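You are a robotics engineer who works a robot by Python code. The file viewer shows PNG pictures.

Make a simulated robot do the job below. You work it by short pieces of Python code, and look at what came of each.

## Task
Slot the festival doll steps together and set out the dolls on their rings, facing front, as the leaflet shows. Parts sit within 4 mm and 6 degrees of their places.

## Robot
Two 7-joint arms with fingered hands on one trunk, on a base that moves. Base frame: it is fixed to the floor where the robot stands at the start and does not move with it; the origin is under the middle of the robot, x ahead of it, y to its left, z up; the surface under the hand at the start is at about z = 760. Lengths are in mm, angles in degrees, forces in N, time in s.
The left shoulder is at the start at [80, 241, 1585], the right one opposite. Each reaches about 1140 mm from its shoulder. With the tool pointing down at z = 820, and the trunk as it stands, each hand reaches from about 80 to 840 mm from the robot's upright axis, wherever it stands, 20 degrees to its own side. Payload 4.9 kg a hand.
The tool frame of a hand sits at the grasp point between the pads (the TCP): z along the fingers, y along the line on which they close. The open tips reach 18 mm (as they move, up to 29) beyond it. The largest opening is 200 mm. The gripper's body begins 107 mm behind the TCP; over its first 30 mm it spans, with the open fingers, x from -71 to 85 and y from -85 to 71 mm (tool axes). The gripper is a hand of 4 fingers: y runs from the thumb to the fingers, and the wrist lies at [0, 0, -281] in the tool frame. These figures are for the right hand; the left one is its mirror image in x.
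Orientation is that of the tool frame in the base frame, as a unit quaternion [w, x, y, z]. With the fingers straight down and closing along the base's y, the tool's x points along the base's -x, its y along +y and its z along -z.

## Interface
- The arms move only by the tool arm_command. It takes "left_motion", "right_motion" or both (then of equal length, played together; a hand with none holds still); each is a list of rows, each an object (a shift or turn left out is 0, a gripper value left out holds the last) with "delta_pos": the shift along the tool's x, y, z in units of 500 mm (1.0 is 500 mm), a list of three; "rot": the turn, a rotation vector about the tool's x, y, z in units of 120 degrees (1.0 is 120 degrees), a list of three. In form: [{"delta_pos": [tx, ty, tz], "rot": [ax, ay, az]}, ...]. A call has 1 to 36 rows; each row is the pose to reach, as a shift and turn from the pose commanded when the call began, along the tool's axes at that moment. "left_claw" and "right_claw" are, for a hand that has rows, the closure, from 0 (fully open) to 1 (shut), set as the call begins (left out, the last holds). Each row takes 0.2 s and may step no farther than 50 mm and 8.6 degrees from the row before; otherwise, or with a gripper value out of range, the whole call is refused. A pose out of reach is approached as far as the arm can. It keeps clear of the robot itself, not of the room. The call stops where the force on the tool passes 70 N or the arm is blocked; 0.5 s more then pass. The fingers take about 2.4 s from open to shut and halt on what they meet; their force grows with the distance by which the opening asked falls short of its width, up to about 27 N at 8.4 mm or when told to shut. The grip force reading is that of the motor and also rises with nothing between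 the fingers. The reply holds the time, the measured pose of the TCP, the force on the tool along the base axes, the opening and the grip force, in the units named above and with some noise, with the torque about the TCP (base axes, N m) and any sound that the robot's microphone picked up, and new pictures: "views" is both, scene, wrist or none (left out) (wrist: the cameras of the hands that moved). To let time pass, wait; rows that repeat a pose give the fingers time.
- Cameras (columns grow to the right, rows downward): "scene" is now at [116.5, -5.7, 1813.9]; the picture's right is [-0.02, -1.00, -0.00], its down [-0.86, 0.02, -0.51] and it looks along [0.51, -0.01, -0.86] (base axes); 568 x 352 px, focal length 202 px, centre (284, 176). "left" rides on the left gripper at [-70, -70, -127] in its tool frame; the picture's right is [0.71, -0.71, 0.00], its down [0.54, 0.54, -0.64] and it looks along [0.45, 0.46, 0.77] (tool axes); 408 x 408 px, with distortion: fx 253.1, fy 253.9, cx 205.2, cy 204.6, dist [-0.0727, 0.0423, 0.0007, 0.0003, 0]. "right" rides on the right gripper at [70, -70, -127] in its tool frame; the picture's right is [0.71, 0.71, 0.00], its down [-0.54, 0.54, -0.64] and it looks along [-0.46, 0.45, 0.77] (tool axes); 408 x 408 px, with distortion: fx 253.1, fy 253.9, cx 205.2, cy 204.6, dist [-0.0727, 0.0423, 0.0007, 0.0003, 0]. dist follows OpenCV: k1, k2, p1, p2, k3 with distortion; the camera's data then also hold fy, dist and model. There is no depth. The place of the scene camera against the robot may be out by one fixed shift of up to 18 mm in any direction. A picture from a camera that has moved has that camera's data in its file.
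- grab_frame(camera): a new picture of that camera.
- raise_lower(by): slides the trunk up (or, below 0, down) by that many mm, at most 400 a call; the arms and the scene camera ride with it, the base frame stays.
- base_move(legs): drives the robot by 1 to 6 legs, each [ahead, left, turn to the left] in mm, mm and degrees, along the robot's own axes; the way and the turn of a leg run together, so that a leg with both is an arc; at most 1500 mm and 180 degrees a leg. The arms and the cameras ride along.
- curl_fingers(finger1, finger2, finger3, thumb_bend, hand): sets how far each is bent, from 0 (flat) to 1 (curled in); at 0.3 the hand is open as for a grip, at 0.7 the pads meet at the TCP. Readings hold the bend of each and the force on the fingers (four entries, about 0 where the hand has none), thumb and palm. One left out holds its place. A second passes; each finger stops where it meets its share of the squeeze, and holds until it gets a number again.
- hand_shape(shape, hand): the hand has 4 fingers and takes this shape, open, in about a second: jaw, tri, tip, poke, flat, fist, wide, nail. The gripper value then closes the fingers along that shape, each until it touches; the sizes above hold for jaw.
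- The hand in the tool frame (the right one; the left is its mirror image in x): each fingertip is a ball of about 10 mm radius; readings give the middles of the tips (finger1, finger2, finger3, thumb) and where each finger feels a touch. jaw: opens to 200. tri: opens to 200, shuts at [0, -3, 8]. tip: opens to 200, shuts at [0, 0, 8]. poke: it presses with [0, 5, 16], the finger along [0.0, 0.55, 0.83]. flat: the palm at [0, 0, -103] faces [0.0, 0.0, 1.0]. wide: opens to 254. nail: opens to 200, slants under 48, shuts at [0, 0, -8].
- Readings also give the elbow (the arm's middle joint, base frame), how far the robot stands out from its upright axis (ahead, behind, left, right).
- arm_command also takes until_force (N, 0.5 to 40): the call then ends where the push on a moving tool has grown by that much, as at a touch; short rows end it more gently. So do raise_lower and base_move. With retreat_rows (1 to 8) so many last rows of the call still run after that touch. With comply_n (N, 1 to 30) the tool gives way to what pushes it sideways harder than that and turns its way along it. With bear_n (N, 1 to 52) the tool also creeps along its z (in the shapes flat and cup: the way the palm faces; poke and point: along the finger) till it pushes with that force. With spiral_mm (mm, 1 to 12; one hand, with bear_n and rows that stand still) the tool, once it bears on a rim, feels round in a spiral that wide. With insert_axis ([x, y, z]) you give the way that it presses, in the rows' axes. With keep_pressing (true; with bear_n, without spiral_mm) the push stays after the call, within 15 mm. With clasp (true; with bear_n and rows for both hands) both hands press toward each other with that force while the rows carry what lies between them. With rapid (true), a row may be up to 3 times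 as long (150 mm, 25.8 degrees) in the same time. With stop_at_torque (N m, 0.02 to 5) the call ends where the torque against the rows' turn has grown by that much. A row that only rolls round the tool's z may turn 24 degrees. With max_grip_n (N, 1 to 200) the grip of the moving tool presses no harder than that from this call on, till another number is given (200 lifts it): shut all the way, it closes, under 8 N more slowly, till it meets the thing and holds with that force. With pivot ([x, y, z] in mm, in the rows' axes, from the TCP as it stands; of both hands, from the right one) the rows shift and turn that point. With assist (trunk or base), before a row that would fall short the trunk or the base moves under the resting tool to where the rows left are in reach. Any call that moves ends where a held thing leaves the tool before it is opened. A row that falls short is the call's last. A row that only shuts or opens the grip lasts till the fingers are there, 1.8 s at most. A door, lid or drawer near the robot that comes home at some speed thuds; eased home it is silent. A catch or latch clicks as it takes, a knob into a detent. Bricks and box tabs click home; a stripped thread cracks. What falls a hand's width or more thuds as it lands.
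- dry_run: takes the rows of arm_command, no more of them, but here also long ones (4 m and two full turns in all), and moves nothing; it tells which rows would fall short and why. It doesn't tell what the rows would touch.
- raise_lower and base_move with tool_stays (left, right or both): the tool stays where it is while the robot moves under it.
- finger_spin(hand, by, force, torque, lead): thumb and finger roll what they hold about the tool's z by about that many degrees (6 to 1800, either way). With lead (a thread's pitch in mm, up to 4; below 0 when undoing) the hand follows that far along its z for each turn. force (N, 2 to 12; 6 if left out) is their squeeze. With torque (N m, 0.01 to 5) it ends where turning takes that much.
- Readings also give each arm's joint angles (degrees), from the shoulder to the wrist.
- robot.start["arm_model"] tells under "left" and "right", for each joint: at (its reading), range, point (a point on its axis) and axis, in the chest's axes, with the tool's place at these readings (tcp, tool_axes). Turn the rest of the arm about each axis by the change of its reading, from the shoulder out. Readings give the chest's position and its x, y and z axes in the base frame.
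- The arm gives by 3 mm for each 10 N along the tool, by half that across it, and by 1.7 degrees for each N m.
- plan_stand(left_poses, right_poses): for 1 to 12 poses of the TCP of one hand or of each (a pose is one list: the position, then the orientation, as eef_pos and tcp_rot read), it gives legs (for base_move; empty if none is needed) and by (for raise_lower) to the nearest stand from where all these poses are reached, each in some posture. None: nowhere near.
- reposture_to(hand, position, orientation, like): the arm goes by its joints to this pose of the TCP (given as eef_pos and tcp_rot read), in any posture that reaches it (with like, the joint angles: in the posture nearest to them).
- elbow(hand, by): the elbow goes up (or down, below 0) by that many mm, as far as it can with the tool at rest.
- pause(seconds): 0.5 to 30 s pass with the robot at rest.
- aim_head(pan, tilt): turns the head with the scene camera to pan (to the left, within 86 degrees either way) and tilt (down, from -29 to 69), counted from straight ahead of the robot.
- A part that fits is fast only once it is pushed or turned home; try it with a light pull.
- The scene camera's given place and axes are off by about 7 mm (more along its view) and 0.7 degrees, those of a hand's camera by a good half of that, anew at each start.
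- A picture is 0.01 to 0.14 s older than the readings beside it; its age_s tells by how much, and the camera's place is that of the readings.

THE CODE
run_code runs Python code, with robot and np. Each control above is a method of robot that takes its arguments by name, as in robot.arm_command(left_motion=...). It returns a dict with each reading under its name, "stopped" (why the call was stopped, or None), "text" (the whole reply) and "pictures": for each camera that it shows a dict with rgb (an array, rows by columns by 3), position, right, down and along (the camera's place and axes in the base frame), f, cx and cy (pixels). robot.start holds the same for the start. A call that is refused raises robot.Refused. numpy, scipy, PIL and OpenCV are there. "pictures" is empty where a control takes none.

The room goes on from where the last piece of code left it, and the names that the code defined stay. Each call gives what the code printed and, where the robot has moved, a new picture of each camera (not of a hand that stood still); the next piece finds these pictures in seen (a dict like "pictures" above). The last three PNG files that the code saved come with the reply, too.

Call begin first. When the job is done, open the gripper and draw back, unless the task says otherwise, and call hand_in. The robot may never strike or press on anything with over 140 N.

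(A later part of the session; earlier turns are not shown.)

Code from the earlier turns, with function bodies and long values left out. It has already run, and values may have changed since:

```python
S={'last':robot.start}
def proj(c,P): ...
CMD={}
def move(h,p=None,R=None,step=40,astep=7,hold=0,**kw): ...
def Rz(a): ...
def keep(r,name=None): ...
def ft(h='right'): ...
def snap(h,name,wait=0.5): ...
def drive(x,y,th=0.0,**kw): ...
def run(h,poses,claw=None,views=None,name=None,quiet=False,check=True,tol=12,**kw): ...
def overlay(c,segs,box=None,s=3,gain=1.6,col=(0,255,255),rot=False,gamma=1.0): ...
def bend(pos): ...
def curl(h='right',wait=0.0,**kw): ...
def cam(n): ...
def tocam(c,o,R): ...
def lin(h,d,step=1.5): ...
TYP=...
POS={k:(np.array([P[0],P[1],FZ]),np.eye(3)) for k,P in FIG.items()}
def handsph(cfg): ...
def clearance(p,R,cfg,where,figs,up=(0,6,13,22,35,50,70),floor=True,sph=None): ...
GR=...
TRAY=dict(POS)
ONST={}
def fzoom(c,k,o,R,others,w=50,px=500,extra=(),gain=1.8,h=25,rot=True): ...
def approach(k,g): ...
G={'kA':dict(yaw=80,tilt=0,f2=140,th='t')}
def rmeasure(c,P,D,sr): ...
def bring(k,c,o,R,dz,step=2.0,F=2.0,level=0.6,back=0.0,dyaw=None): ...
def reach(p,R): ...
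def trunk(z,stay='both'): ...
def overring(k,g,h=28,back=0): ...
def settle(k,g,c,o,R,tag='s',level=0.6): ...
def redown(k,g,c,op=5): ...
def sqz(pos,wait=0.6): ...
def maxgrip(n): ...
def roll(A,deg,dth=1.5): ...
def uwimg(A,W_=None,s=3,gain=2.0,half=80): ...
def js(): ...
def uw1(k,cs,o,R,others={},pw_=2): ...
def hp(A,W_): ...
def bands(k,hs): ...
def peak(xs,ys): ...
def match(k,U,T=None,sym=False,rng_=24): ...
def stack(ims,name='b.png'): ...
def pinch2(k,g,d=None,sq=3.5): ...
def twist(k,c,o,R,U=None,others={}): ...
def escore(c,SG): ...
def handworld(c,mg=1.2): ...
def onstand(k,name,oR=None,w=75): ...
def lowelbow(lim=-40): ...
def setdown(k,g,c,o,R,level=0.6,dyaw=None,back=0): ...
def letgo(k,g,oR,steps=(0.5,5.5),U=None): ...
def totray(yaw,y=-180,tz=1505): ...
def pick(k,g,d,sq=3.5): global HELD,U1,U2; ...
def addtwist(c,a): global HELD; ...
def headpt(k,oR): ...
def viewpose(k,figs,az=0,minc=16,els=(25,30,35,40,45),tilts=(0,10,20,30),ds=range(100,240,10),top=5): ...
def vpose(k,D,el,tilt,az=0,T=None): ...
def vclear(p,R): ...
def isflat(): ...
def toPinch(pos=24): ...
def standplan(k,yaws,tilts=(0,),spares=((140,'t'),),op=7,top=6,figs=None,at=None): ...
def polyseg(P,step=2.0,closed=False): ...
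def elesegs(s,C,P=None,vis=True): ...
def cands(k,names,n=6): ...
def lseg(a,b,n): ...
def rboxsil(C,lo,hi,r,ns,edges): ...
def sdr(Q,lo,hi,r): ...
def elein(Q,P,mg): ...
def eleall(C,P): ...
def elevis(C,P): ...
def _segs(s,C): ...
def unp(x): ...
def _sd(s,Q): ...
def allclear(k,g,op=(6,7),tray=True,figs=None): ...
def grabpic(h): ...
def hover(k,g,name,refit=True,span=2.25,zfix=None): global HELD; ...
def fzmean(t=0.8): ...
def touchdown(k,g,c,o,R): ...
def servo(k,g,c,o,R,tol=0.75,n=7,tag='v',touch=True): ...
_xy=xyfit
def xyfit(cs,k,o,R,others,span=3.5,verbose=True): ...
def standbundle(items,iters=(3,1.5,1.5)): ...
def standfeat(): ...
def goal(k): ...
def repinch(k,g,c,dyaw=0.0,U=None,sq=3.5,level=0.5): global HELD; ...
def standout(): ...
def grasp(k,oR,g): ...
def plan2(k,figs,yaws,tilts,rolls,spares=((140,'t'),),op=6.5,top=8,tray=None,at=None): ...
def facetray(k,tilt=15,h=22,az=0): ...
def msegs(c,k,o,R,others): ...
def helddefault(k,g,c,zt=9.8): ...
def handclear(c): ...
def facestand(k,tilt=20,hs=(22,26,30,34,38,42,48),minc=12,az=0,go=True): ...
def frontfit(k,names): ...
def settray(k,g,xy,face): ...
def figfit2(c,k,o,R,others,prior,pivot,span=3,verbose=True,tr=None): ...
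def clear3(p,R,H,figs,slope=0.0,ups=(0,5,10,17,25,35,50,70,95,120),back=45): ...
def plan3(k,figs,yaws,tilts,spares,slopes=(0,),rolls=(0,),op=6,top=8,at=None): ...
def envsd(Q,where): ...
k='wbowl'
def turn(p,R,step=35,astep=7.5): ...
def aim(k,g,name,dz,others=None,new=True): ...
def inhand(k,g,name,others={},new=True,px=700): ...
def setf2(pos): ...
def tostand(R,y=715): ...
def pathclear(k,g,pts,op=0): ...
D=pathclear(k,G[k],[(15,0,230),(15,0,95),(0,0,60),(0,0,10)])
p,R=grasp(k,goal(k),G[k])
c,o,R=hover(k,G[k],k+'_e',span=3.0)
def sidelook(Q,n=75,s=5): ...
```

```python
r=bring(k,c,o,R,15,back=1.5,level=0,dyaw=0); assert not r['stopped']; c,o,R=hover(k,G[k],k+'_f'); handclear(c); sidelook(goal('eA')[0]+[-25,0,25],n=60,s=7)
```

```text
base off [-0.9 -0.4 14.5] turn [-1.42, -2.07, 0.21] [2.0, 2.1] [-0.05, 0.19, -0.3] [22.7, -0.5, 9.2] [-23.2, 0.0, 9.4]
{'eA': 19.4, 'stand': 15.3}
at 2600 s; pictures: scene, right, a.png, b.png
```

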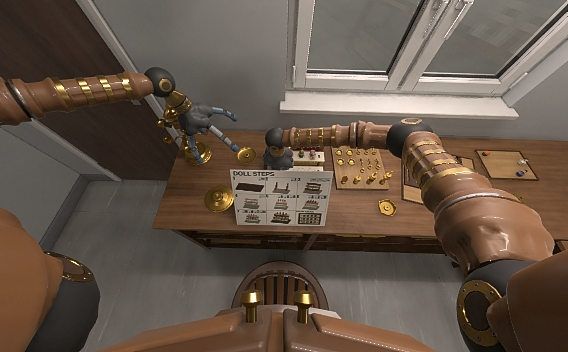

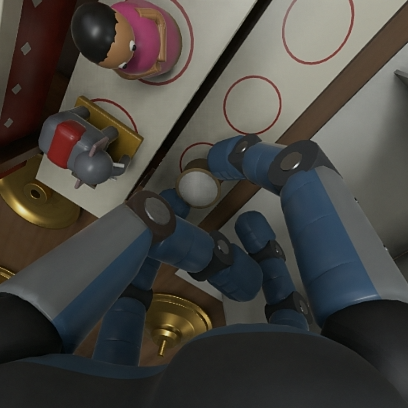

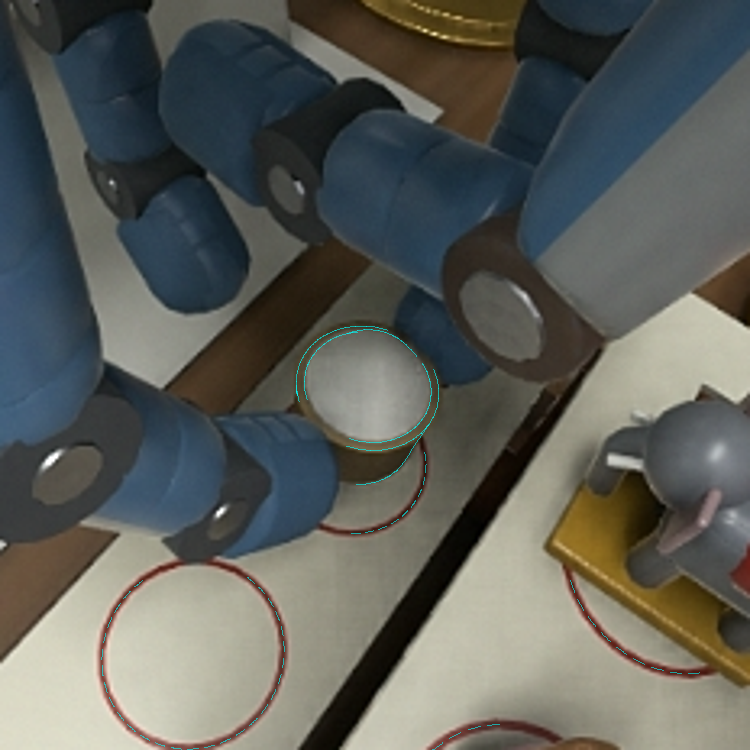

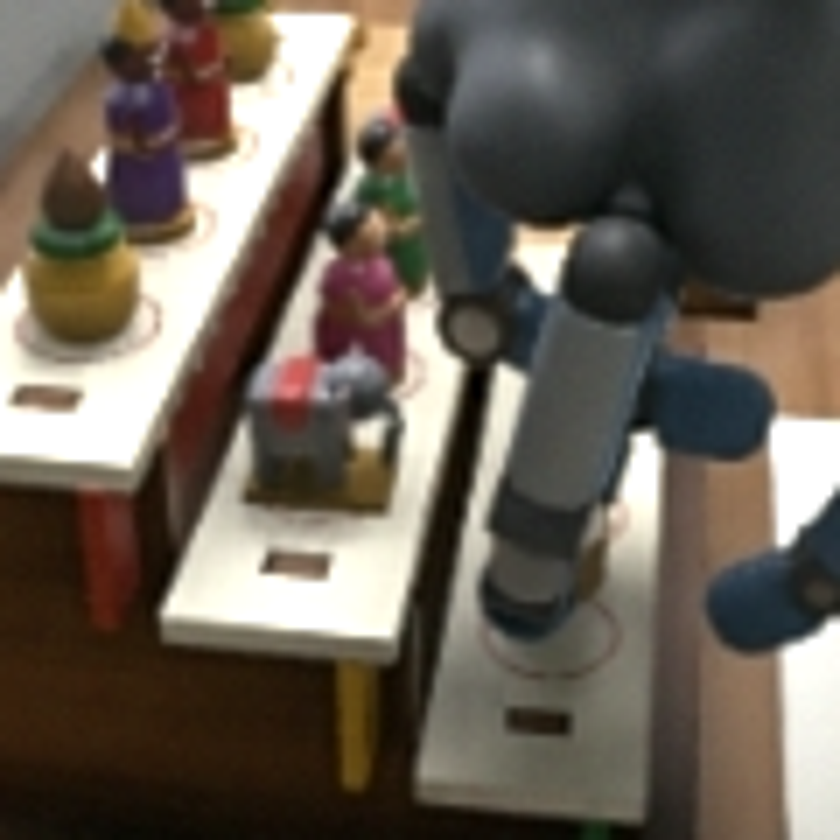

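```python
c,o,R=setdown(k,G[k],c,o,R,level=0,dyaw=0); handclear(c)
e=o-goal(k)[0]
if np.hypot(*e[:2])<1.2 and e[2]<0.6: c=letgo(k,G[k],(o,R),steps=(0.5,5.0))
```

```text
base off [-0.4  0.3  3.1] turn [-1.53, -2.32, 0.21] [1.9, 2.1] [-0.4, 0.16, -0.38] [22.7, -0.5, 9.2] [-23.2, 0.0, 9.4]
touch force 0.58 steps 1
   depth fix -1.0
base off [-0.5  1.2  0. ] turn [-0.87, -3.12, 0.19] [2.1, 2.1] [0.3, -0.11, 0.12] [22.7, -0.5, 9.2] [-23.2, 0.0, 9.4]
base off [-0.3  1.5  1.2] turn [0.35, -3.13, 0.16] [2.1, 1.9] [0.13, 0.29, -0.19] [22.7, -0.5, 9.2] [-23.2, 0.0, 9.4]
base off [0.8 0.2 0.3] turn [-0.01, -3.46, 0.18] [1.9, 2.0] [0.03, -0.04, -0.1] [22.7, -0.5, 9.2] [-23.2, 0.0, 9.4]
base off [-0.1  0.   0.3] turn [-0.55, -3.16, 0.17] [2.1, 2.0] [-0.18, 0.66, -0.3] [22.7, -0.5, 9.2] [-23.2, 0.0, 9.4]
{'eA': 13.5, 'stand': 6.9}
pos 24.0 0.0 0.0 [0.5, 0.23, 0.29] [25.5, 0.5, 7.8] [-25.1, 0.4, 8.1] None
pos 28.5 0.0 0.1 [-0.12, -0.57, -0.06] [30.2, -0.5, 8.3] [-29.9, 0.6, 7.5] None
wbowl fit [-0.21, -0.19, -0.0, 0.0, -0.0, 0.0] n [80] med 0.26
wbowl stands off [-0.3 -2.2 -0. ] turn [0.0, -0.0, 0.18]
wbowl fit [-0.45, -0.35, 0.0, -0.0, -0.0, 0.0] n [58] med 0.38
wbowl stands off [-0.2 -2.   0. ] turn [-0.0, -0.0, 0.18]
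at 2622 s; pictures: scene, right, a.png
```

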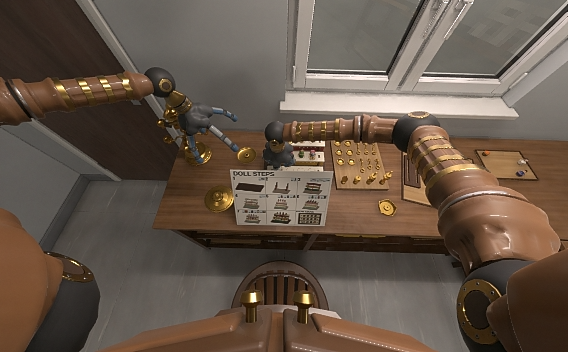

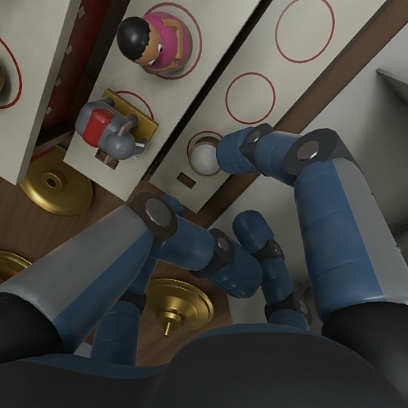

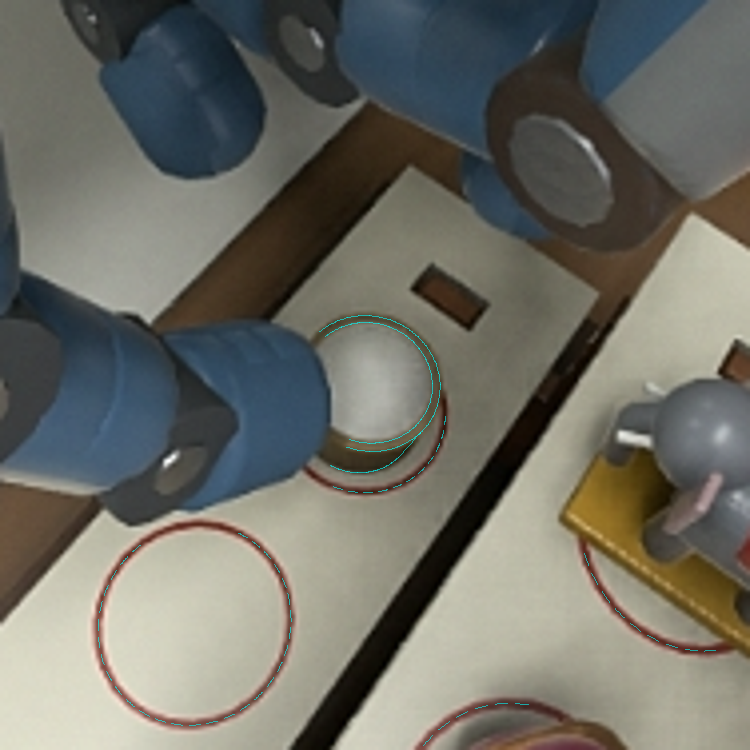

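```python
def touchdown(k,g,c,o,R):
    f0=float(np.clip(fzmean(1.5),-0.45,-0.1)); dz=(o-goal(k)[0])[2]
    if dz>1.8: run('right',lin('right',[0,0,1.4-dz],0.5),until_force=2.0,quiet=True)
    for i in range(10):
        f=fzmean(0.8)-f0
        if 0.55<f<1.2: f=(f+2*(fzmean(1.6)-f0))/3
        if f>0.7: break
        run('right',lin('right',[0,0,-0.55],0.6),quiet=True)
    print('touch force',round(f,2),'steps',i)
    return hover(k,g,k+'_t',zfix=0.0 if f>0.7 else None)+(f0,)
c,o,R=repinch(k,G[k],c,0.0,level=0); handclear(c)
```

```text
wbowl fit [0.07, -0.06, 0.0, -0.0, -0.0, -0.0] n [53] med 0.33
wbowl stands off [ 0.3 -1.6  0. ] turn [-0.0, -0.0, 0.18]
wbowl fit [-0.07, -0.01, 0.0, -0.0, -0.0, 0.0] n [80] med 0.24
wbowl stands off [-0.2 -2.1  0. ] turn [-0.0, -0.0, 0.18]
off [-0.4 -0.2 -0.3]
pos 25.0 0.1 0.0 [0.09, -0.33, 0.09] [25.0, -0.1, 8.3] [-24.8, 0.1, 8.3] None
pos 20.0 1.3 1.5 [0.14, 0.18, 0.89] [23.9, -0.1, 9.2] [-22.6, 0.4, 8.9] [[15.9, 0.4, 9.2], None, [-14.8, -0.5, 9.6], None]
pos 19.0 1.9 2.0 [-0.08, -0.19, 0.82] [23.9, -0.1, 9.2] [-22.4, 0.6, 9.0] [[14.6, 0.2, 8.9], None, [-14.5, 0.7, 8.9], None]
   depth fix -0.3
base off [ 0.1 -2.9  0. ] turn [-1.22, -0.57, 0.17] [1.9, 1.9] [0.14, -0.08, 0.74] [23.9, -0.1, 9.2] [-22.4, 0.6, 9.0]
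base off [ 0.4 -1.8  1.4] turn [0.23, -1.21, 0.16] [1.7, 1.8] [-0.11, -0.05, -0.44] [23.8, 0.2, 10.3] [-22.4, 0.6, 9.0]
base off [ 0.8 -0.4  2.5] turn [1.49, -1.93, 0.14] [1.8, 1.8] [-0.22, -0.29, -0.34] [23.8, 0.2, 10.3] [-22.4, 0.6, 9.0]
touch force 0.91 steps 4
   depth fix 0.0
base off [ 0.4 -0.1  0. ] turn [2.05, -3.3, 0.15] [1.7, 2.0] [0.11, 0.24, 0.45] [22.9, -0.4, 8.4] [-22.4, 0.6, 9.0]
{'eA': 12.2, 'wbowl': -3.9, 'stand': 5.7}
at 2650 s; pictures: scene, right, a.png
```

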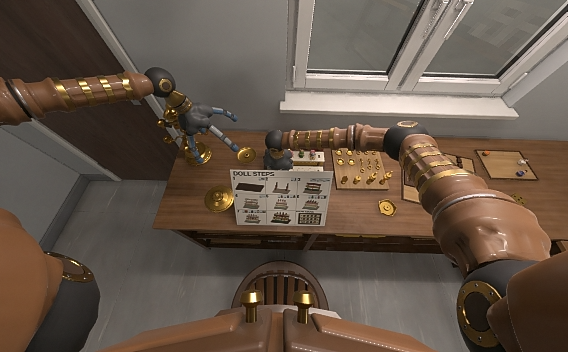

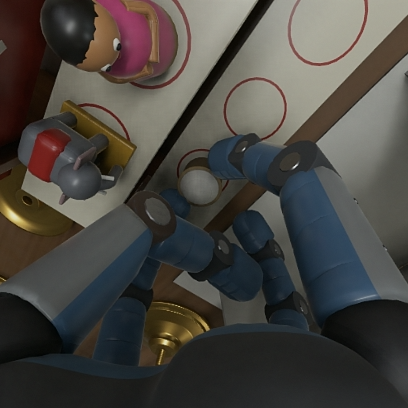

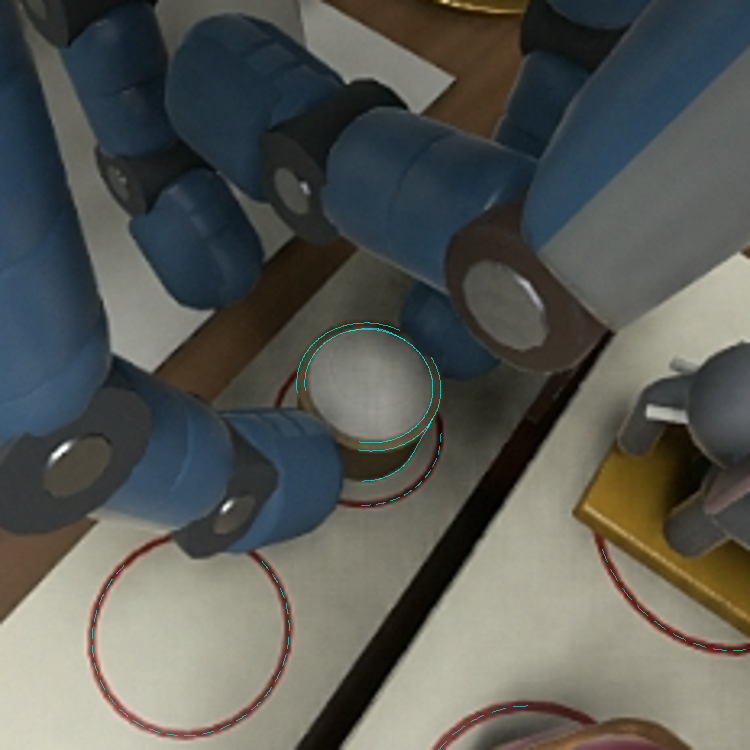

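```python
o2,R2=xyfit([c],k,np.r_[o[:2],goal(k)[0][2]],goal(k)[1],ONST,span=2.5); print((o2-goal(k)[0]).round(1)); fzoom(c,k,o2,R2,ONST,w=35,px=700,extra=c['rings'],gain=1.8,h=12).save('b.png')
if np.hypot(*(o2-goal(k)[0])[:2])<1.5: c=letgo(k,G[k],(o2,R2),steps=(0.5,5.0))
```

```text
wbowl fit [0.05, -0.24, 0.0, 0.0, -0.0, 0.0] n [60] med 0.32
[-0.5 -0.8  0. ]
pos 24.0 0.0 0.0 [-0.12, -0.33, 0.06] [25.4, -0.1, 7.7] [-25.8, -0.3, 8.2] None
pos 28.5 0.0 0.0 [0.08, -0.04, 0.87] [30.4, -1.0, 8.0] [-29.8, -0.3, 8.2] None
wbowl fit [-0.09, 0.0, 0.0, -0.0, -0.0, 0.0] n [77] med 0.26
wbowl stands off [-0.6 -0.8  0. ] turn [-0.0, -0.0, 0.0]
wbowl fit [0.18, 0.2, 0.0, -0.0, -0.0, -0.0] n [50] med 0.35
wbowl stands off [ 0.1 -0.1  0. ] turn [-0.0, -0.0, 0.0]
at 2658 s; pictures: scene, right, b.png, a.png
```

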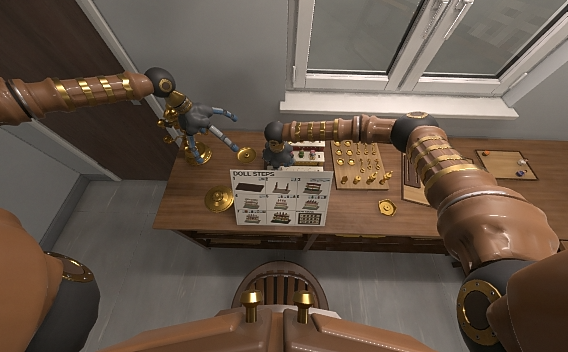

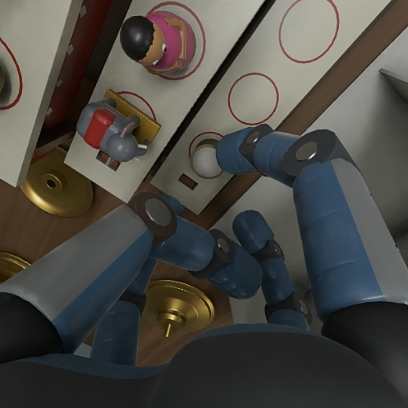

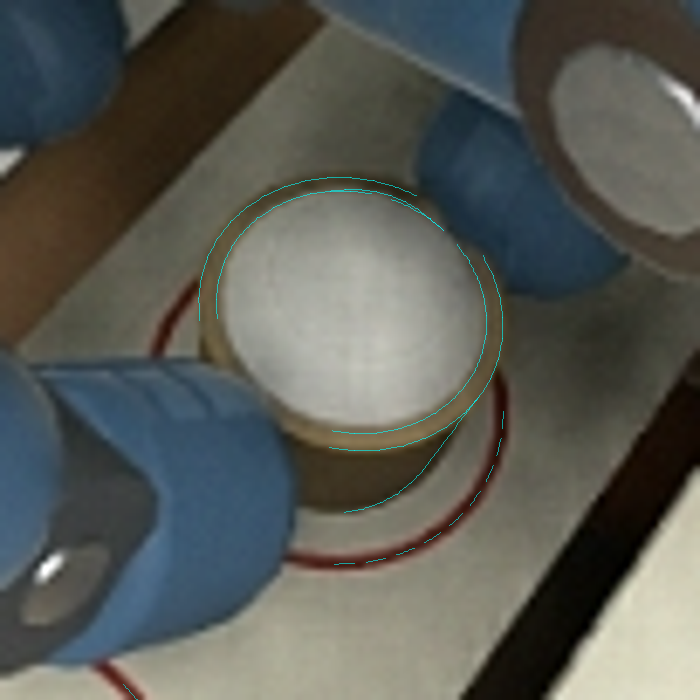

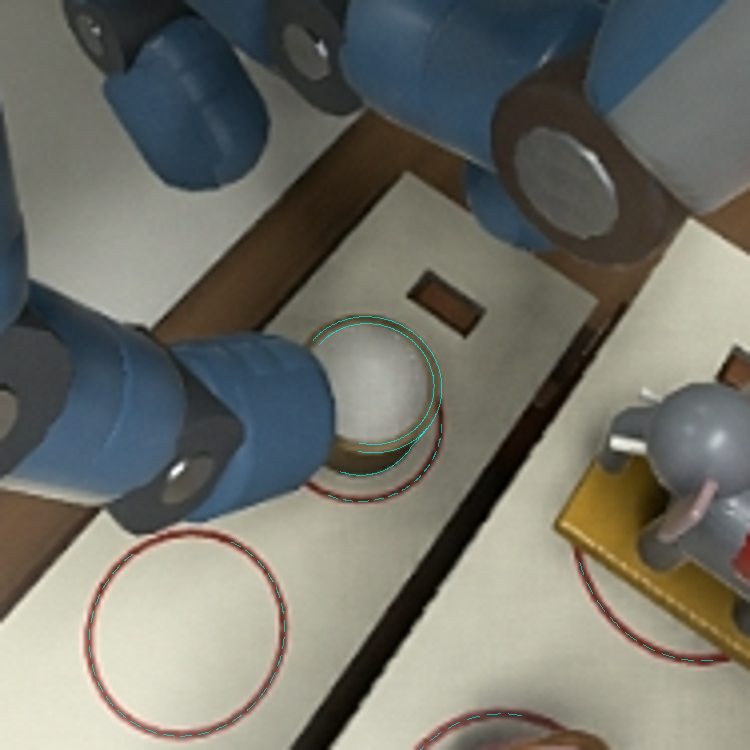

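```python
def leave(k,g):
    p,R=grasp(k,goal(k),g); R=CMD['right'][1]; move('right',p+[0,0,60],R,step=6,until_force=3,quiet=True); move('right',p+[15,0,95],R,step=8,until_force=3,quiet=True); move('right',[p[0]+15,p[1],1090],R,step=15,quiet=True)
leave(k,G[k])
k='obowl'; ims=[]
for nm in ('green_ft0','pink_ft0'):
    cc=cam(nm); segs=[]
    for yaw in (40,50,60):
        gg=dict(yaw=yaw,tilt=11.5,f2=140,th='t'); p_,R_=grasp(k,(TRAY[k][0],np.eye(3)),gg); T=p_+R_@[0,140,-10]; th_=np.radians(np.arange(0,361,20)); Q=np.c_[T[0]+12*np.cos(th_),T[1]+12*np.sin(th_),760+0*th_]; segs+=list(zip(Q[:-1],Q[1:])); print(yaw,T.round())
    ims.append(overlay(cc,segs,box=(0,0,408,408),s=2,gain=2.2))
stack(ims,'a.png')
```

```text
40 [ 780. -361.  776.]
50 [ 763. -378.  776.]
60 [ 749. -398.  776.]
40 [ 780. -361.  776.]
50 [ 763. -378.  776.]
60 [ 749. -398.  776.]
at 2664 s; pictures: scene, right, a.png
```

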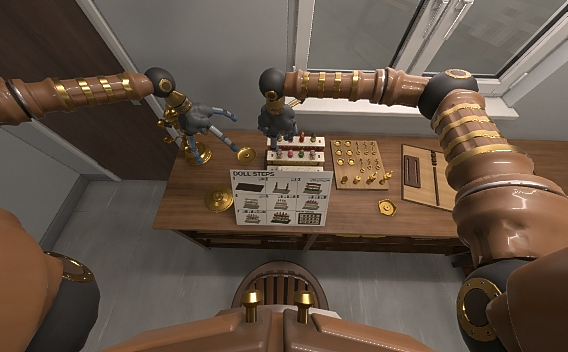

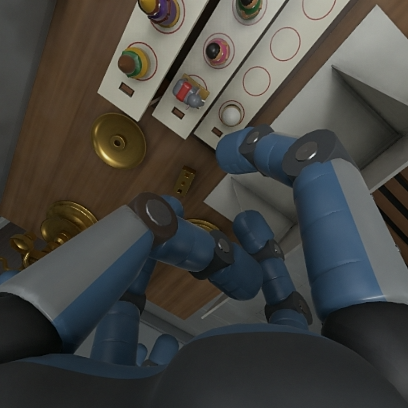

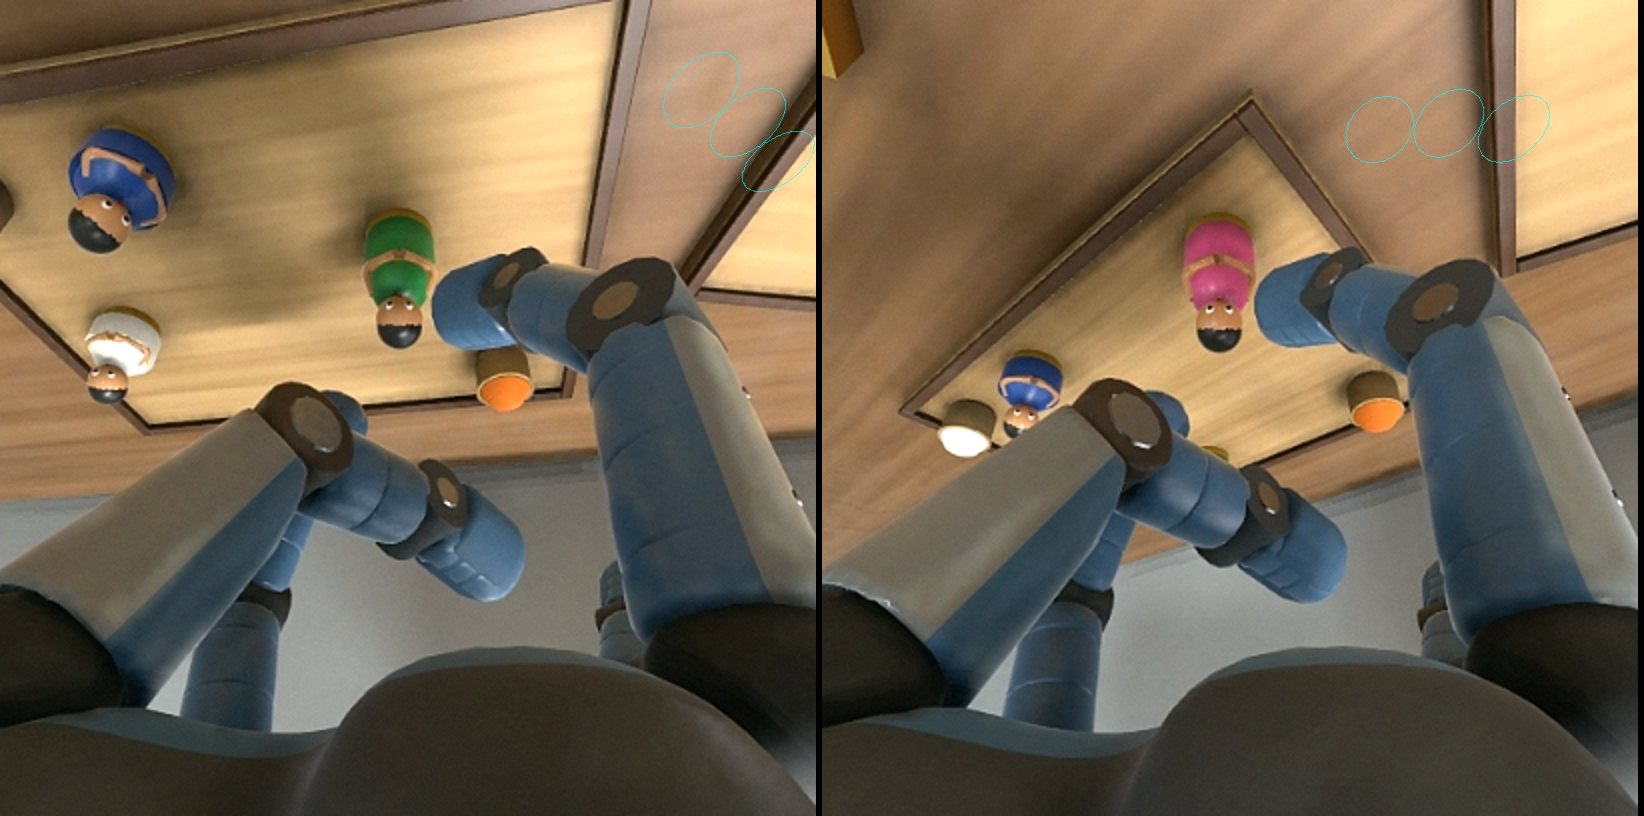

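```python
G[k]=dict(yaw=103,tilt=11.5,f2=140,th='t'); TRAY[k]=POS[k]=(TRAY[k][0],Rz(59-103)); allclear(k,G[k])
p,R=grasp(k,TRAY[k],G[k]); maxgrip(20); totray(59,y=-150,tz=1450); setf2(140); turn([p[0],p[1],960],R); t=reach(p-[0,0,6],R); print(t[:200]); js()
if 'every row is in reach' in t:
    d,c=approach(k,G[k]); js()
    if np.hypot(*d[:2])>2.5: run('right',lin('right',[d[0]*0.7,d[1]*0.7,0],1.0),quiet=True); d,c=aim(k,G[k],k+'_a',25)
```

```text
obowl {'yaw': 103, 'tilt': 11.5, 'f2': 140, 'th': 't'} tray {'floor': 5, 'rim': 3, 'obowl': 5} stand {'stand': 5, 'leaf': 19, 'eB': 10, 'obowl': 6} yaws 59 102
base [42.9, -179.2, -0.8] None L [ 708.1   82.3 1074.4] R [ 742.  -347.1 1085.4]
trunk [49.5, -180.0, 1451.2] None L [ 708.3   81.9 1074.1] R [ 742.9 -349.  1085.8] [480.4, -679.8, 1389.8]
joints [39.7, 82.3, -93.0, 98.1, 81.8, -88.0, -90.7] elbow [480.4, -679.8, 1389.8] chest 1451.2
fingers w=58.2 bend=[0.62, 0.19, 0.62, 0.99] tips=[[30.4, -1.0, 8.0], [0.0, 126.8, -3.5], [-29.8, -0.3, 8.2], [0.0, 35.2, -48.8]] ff=[0.0, 0.0, 0.0, 0.0, 0.0, 0.1]
fingers w=57.3 bend=[0.62, 0.0, 0.62, 1.0] tips=[[30.4, -1.0, 8.0], [0.4, 141.2, -10.6], [-29.8, -0.3, 8.2], [0.2, 35.3, -47.4]] ff=[0.0, 0.1, 0.0, 0.0, 0.1, 0.1]
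every row is in reach
right fingertips at the last pose, as now bent (base frame): [[855.0, -494.0, 780.0], [749.0, -396.0, 770.0], [886.0, -443.0, 780.0], [832.0, -445.0, 827.0]]
joints [38.5, 76.0, -99.8, 75.8, 67.4, -73.6, -107.0] elbow [480.1, -662.5, 1337.2] chest 1452.5
fingers w=57.6 bend=[0.62, 0.0, 0.62, 0.99] tips=[[30.4, -1.0, 8.0], [1.0, 141.0, -10.0], [-29.8, -0.3, 8.2], [-0.3, 34.5, -47.9]] ff=[0.0, 0.0, 0.1, 0.1, 0.0, 0.0]
fingers w=57.9 bend=[0.62, 0.0, 0.62, 0.98] tips=[[30.4, -1.0, 8.0], [1.0, 141.0, -10.0], [-29.8, -0.3, 8.2], [-0.5, 34.1, -49.0]] ff=[0.0, 0.0, 0.0, 0.1, 0.1, 0.1]
obowl fit [0.27, 0.14, 0.0, 0.0, 0.0, -0.0] n [54] med 0.15
off [ 2.3 -0.9  0.6] turn [-0.12, -0.1, 0.15] moved [ 0.3 -1.4  0. ]
joints [33.3, 66.7, -103.8, 62.0, 63.0, -63.1, -110.2] elbow [479.3, -616.1, 1264.4] chest 1449.7
at 2691 s; pictures: scene, right, left, a.png
```

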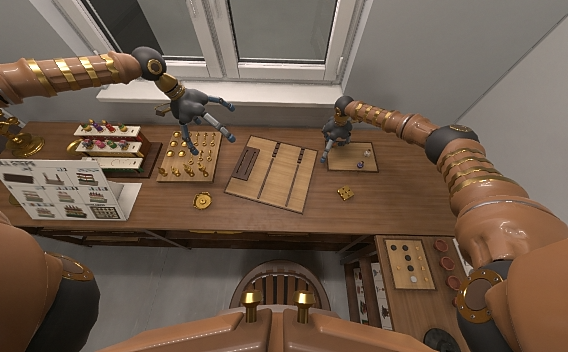

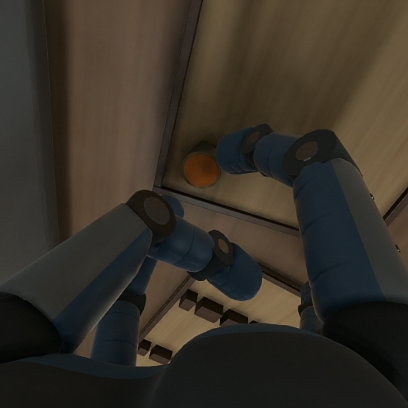

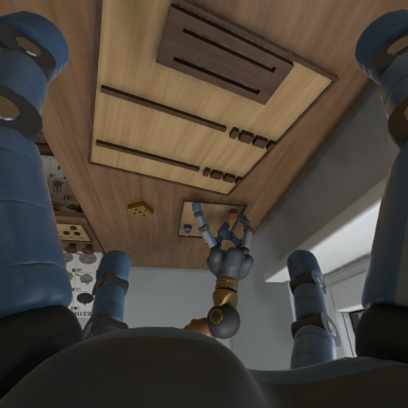

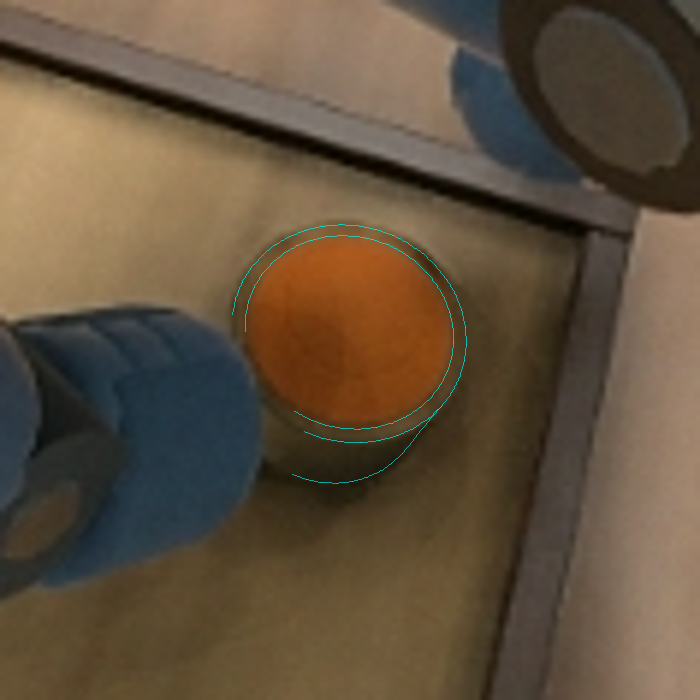

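```python
run('right',lin('right',[d[0]*0.8,d[1]*0.8,0],1.0),quiet=True)
q=run('right',lin('right',[0,0,d[2]-20],2.0),until_force=2.0,quiet=True); d,c=aim(k,G[k],k+'_b',5)
f0=fzmean(1.0)
q=run('right',lin('right',[d[0]*0.8,d[1]*0.8,d[2]-5.3],0.5),until_force=1.5,quiet=True); print(q['stopped'],fzmean(1.0)-f0,S['last']['right_finger forces']); d,c=aim(k,G[k],k+'_b',0)
```

```text
obowl fit [0.36, 0.23, 0.0, 0.0, 0.0, 0.0] n [83] med 0.19
off [-1.   0.5  0.4] turn [-0.12, -0.1, 0.15] moved [ 0.4 -0.8  0. ]
None 0.06 [0.0, 0.2, 0.1, 0.1, 0.1, 0.0]
obowl fit [-0.55, -0.19, 0.01, 0.0, 0.0, 0.0] n [74] med 0.22
off [ 0.1 -0.8 -0.9] turn [-0.12, -0.1, 0.15] moved [0.5 0.3 0. ]
at 2700 s; pictures: scene, right, a.png
```

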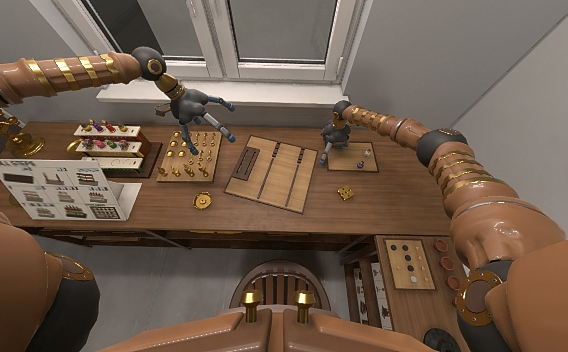

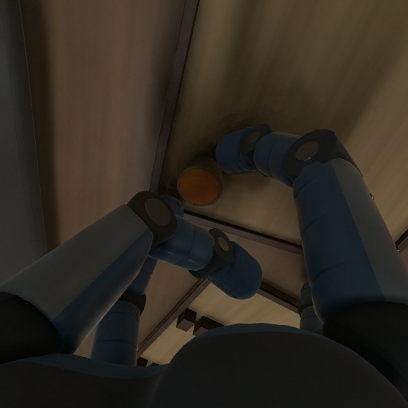

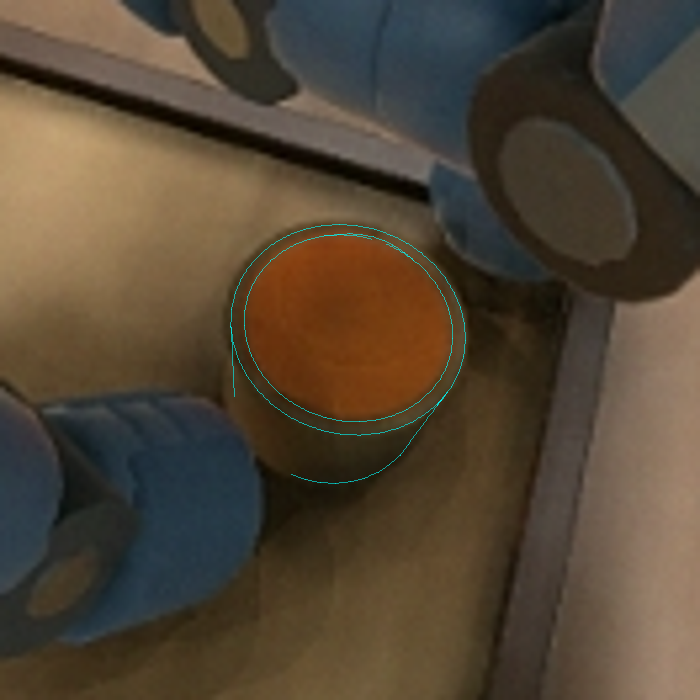

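```python
q=run('right',lin('right',[0.1,-0.6,-1.1],0.5),until_force=1.5,quiet=True); print(q['stopped'],fzmean(1.0)-f0,S['last']['right_finger forces']); d,c=aim(k,G[k],k+'_b',0)
maxgrip(5); f=pinch2(k,G[k],None,4.3); assert f>1.3; maxgrip(7)
run('right',lin('right',[0,0,12],1.0),quiet=True); keep(robot.pause(seconds=0.5)); HELD=inhand(k,G[k],k+'_d',others=TRAY)
assert S['last']['right_finger forces'][0]>1.3
run('right',lin('right',[0,0,35],3),quiet=True); setf2(48); setf2(48); G[k]['f2']=50; HELD=inhand(k,G[k],k+'_d2',others=TRAY)
```

```text
None -0.07 [0.1, 0.1, 0.0, 0.0, 0.1, 0.0]
obowl fit [0.11, -0.15, 0.0, 0.0, -0.0, 0.0] n [79] med 0.17
off [-0.8  0.1  0.8] turn [-0.12, -0.1, 0.15] moved [ 0.6 -0.7  0. ]
pos 25.0 0.0 0.0 [-0.29, 0.07, -0.1] [24.9, 0.2, 8.7] [-25.1, -0.8, 7.8] None
pos 19.2 1.3 1.0 [-0.14, -0.18, 0.65] [23.2, -0.7, 8.8] [-23.7, -0.2, 8.8] [[13.2, 0.9, 9.0], None, [-15.0, 1.9, 8.1], None]
pos 18.2 1.9 1.9 [0.18, 0.0, -0.09] [22.4, 0.0, 9.9] [-23.2, -0.2, 8.9] [[13.4, 0.9, 7.8], None, [-15.2, 1.7, 8.6], None]
  coarse [ 2.5  2.   0.5  1.5 -2.2]
obowl fit [0.55, -0.36, 0.0, 0.51, 0.4, 0.0] n [50] med 0.32
grip point in tool [-2.6  1.5  9.1] axis [-1.7  0.9] base z 778.6 [2.0, 0.2, 2.0, 0.0, 0.0, 0.0] [[12.6, 1.8, 7.8], None, [-16.6, 1.5, 9.2], None] [-0.11, 0.27, -0.15]
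fingers w=56.6 bend=[0.64, 0.21, 0.64, 0.99] tips=[[21.2, -0.2, 10.6], [0.2, 123.6, 0.9], [-22.5, 0.3, 9.6], [-0.4, 34.6, -48.3]] ff=[2.8, 0.1, 2.6, 0.0, 0.0, 0.0]
fingers w=57.1 bend=[0.64, 0.3, 0.65, 1.0] tips=[[23.1, 0.0, 10.1], [0.1, 109.3, 9.3], [-21.5, -0.7, 9.4], [0.0, 34.3, -48.8]] ff=[2.8, 0.0, 2.7, 0.1, 0.0, 0.0]
fingers w=56.9 bend=[0.64, 0.35, 0.65, 1.0] tips=[[23.1, 0.0, 10.1], [0.2, 95.1, 13.8], [-22.0, -2.4, 9.6], [-0.3, 33.6, -48.8]] ff=[2.8, 0.1, 2.7, 0.0, 0.0, 0.1]
fingers w=56.9 bend=[0.64, 0.41, 0.65, 1.0] tips=[[22.6, 0.9, 9.9], [-0.1, 80.8, 15.3], [-22.0, -2.4, 9.6], [0.2, 34.5, -49.2]] ff=[2.6, 0.0, 2.8, 0.0, 0.0, 0.0]
fingers w=56.8 bend=[0.64, 0.45, 0.65, 1.0] tips=[[22.6, 0.9, 9.9], [0.6, 69.4, 16.5], [-22.7, -2.3, 10.3], [0.2, 34.5, -49.2]] ff=[2.7, 0.0, 2.7, 0.1, 0.0, 0.1]
fingers w=55.6 bend=[0.64, 0.47, 0.64, 1.0] tips=[[22.6, 0.9, 9.9], [-0.3, 66.4, 14.6], [-22.7, -2.3, 10.3], [0.0, 34.1, -48.8]] ff=[2.8, 0.0, 2.7, 0.1, 0.0, 0.1]
fingers w=56.4 bend=[0.64, 0.48, 0.64, 1.0] tips=[[21.2, 1.2, 9.3], [-0.8, 62.8, 13.6], [-22.7, -2.3, 10.3], [0.9, 34.7, -49.1]] ff=[2.7, 0.0, 2.7, 0.0, 0.0, 0.0]
fingers w=56.5 bend=[0.64, 0.5, 0.64, 1.0] tips=[[21.2, 1.2, 9.3], [0.4, 57.7, 11.9], [-22.1, 0.1, 9.4], [0.9, 34.7, -49.1]] ff=[2.7, 0.0, 2.6, 0.0, 0.0, 0.0]
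  coarse [ 2.8  1.5  0.5  0.8 -0.8]
obowl fit [-0.58, -0.78, -0.0, 0.37, -0.29, 0.0] n [48] med 0.33
grip point in tool [-1.   1.9  9. ] axis [-0.9  0.3] base z 814.8 [2.7, 0.1, 2.8, 0.0, 0.1, 0.1] [[14.8, 1.6, 9.5], None, [-14.9, 1.1, 9.1], None] [-0.05, -0.31, -0.58]
at 2734 s; pictures: scene, right, a.png
```

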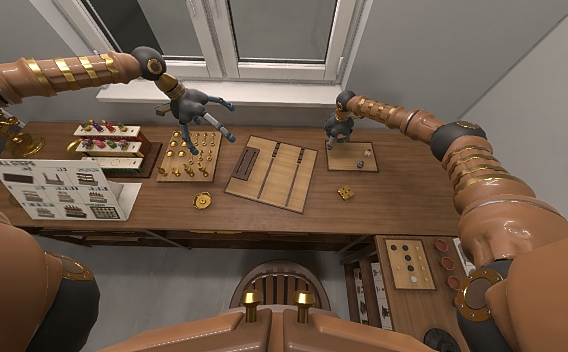

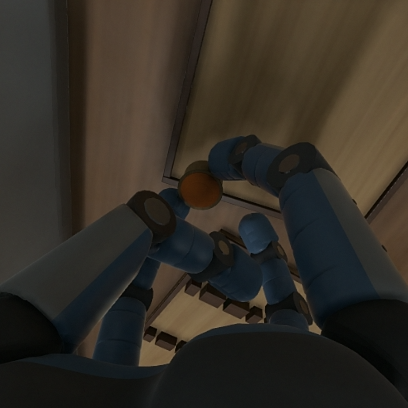

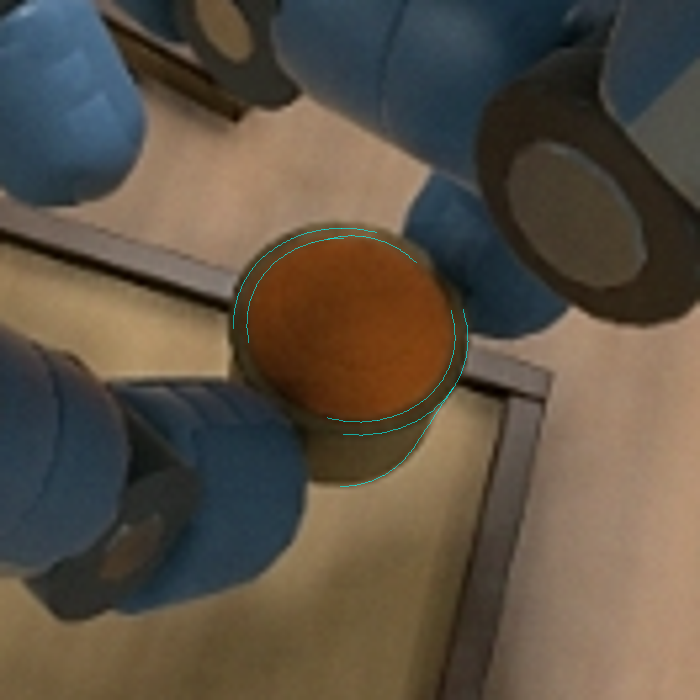

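```python
curl(finger2=bend(48),wait=1.0); G[k]['f2']=round(S['last']['right_fingertips'][1][1]); G[k]['tilt']=13.0; assert S['last']['right_finger forces'][0]>1.3
del TRAY[k]; p,R=grasp(k,goal(k),G[k]); tostand(R,y=690)
move('right',[p[0]+15,p[1],1090],R,step=15,astep=5,quiet=True); js(); t=reach(p,R); print(t[:200]); assert 'every row' in t
D=pathclear(k,G[k],[(15,0,230),(15,0,95),(2,0,60),(2,0,10)]); assert min(D.values())>9
move('right',p+[15,0,95],R,step=10,until_force=3,quiet=True); move('right',p+[0,0,60],R,step=6,until_force=2.5,quiet=True)
c,o,R=hover(k,G[k],k+'_e',span=3.0); handclear(c)
```

```text
fingers w=54.4 bend=[0.64, 0.53, 0.64, 1.0] tips=[[21.2, 1.2, 9.3], [-0.2, 53.2, 8.7], [-22.1, 0.1, 9.4], [0.3, 35.1, -45.3]] ff=[2.7, 0.1, 2.7, 0.0, 0.0, 0.1]
trunk [49.9, -180.7, 1499.7] None L [ 708.7   84.9 1076.5] R [ 770.6 -429.8 1019.7] [449.9, -706.6, 1388.0]
base [35.9, 656.4, 0.4] None L [ 695.6  931.8 1075.7] R [ 753.8  500.7 1089. ]
fingers w=54.0 bend=[0.64, 0.53, 0.64, 0.98] tips=[[21.2, 1.2, 9.3], [-0.2, 53.2, 8.7], [-22.1, 0.1, 9.4], [0.3, 35.1, -45.3]] ff=[2.7, 0.0, 2.7, 0.1, 0.0, 0.0]
joints [43.4, 83.8, -102.2, 105.0, 70.0, -71.8, -127.6] elbow [469.3, 140.6, 1443.4] chest 1501.5
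joints [38.0, 82.4, -101.6, 108.9, 67.2, -75.3, -116.9] elbow [489.4, 177.6, 1432.6] chest 1501.5
every row is in reach
right fingertips at the last pose, as now bent (base frame): [[710.0, 547.0, 850.0], [655.0, 558.0, 840.0], [701.0, 590.0, 851.0], [660.0, 559.0, 897.0]]
{'stand': 10, 'leaf': 24, 'eB': 14}
base off [-2.  -1.  60.7] turn [0.09, -5.74, -0.16] [2.7, 2.8] [0.17, -0.24, -0.15] [21.2, 1.2, 9.3] [-22.1, 0.1, 9.4]
{}
at 2762 s; pictures: scene, right, left, a.png
```

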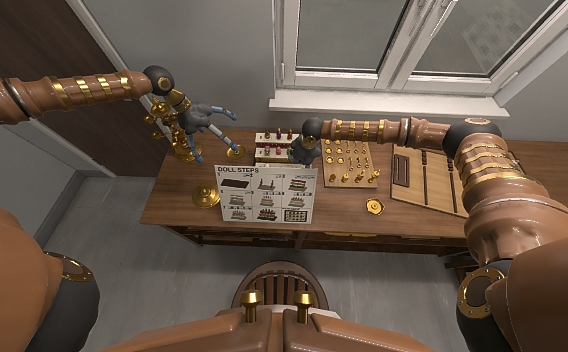

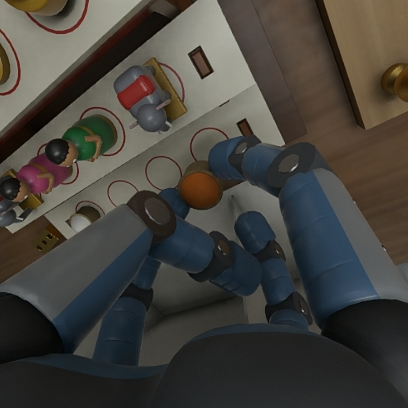

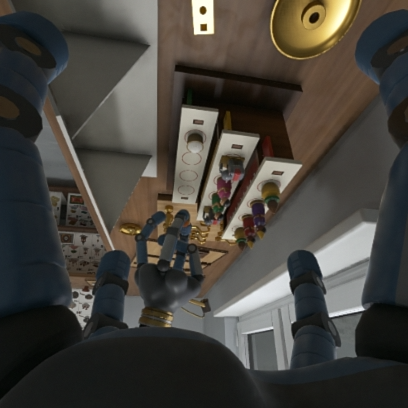

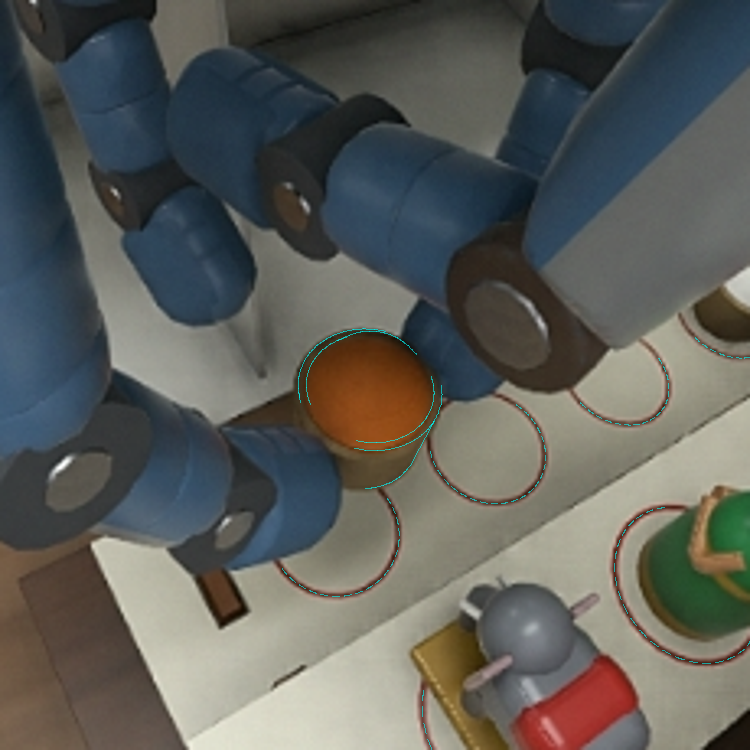

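```python
_ff2=figfit2
def figfit2(c,k,o,R,others,prior,pivot,span=3,verbose=True,tr=None):
    if TYP[k]=='bowl': return _xy([c],k,o,R,others,span=3.5 if span>2.5 else 1.5,verbose=verbose)
    return _ff2(c,k,o,R,others,prior,pivot,span,verbose,tr)
c=cam(k+'_e'); HELD=tocam(c,*helddefault(k,{**G[k],'tilt':11.5},c,zt=9.1))
c,o,R=hover(k,G[k],k+'_e',span=3.0); fzoom(c,k,o,R,ONST,w=35,px=700,gain=1.8,h=12).save('b.png'); print((c['tcp'][1].T@(o+R@[0,0,18]-c['tcp'][0])).round(1))
```

```text
base off [-2.9 -0.6 60.7] turn [0.44, -1.36, -0.2] [2.7, 2.7] [-0.76, -0.04, 0.27] [21.2, 1.2, 9.3] [-22.1, 0.1, 9.4]
[-2.3  2.1  8.7]
at 2762 s; pictures: scene, a.png, b.png
```

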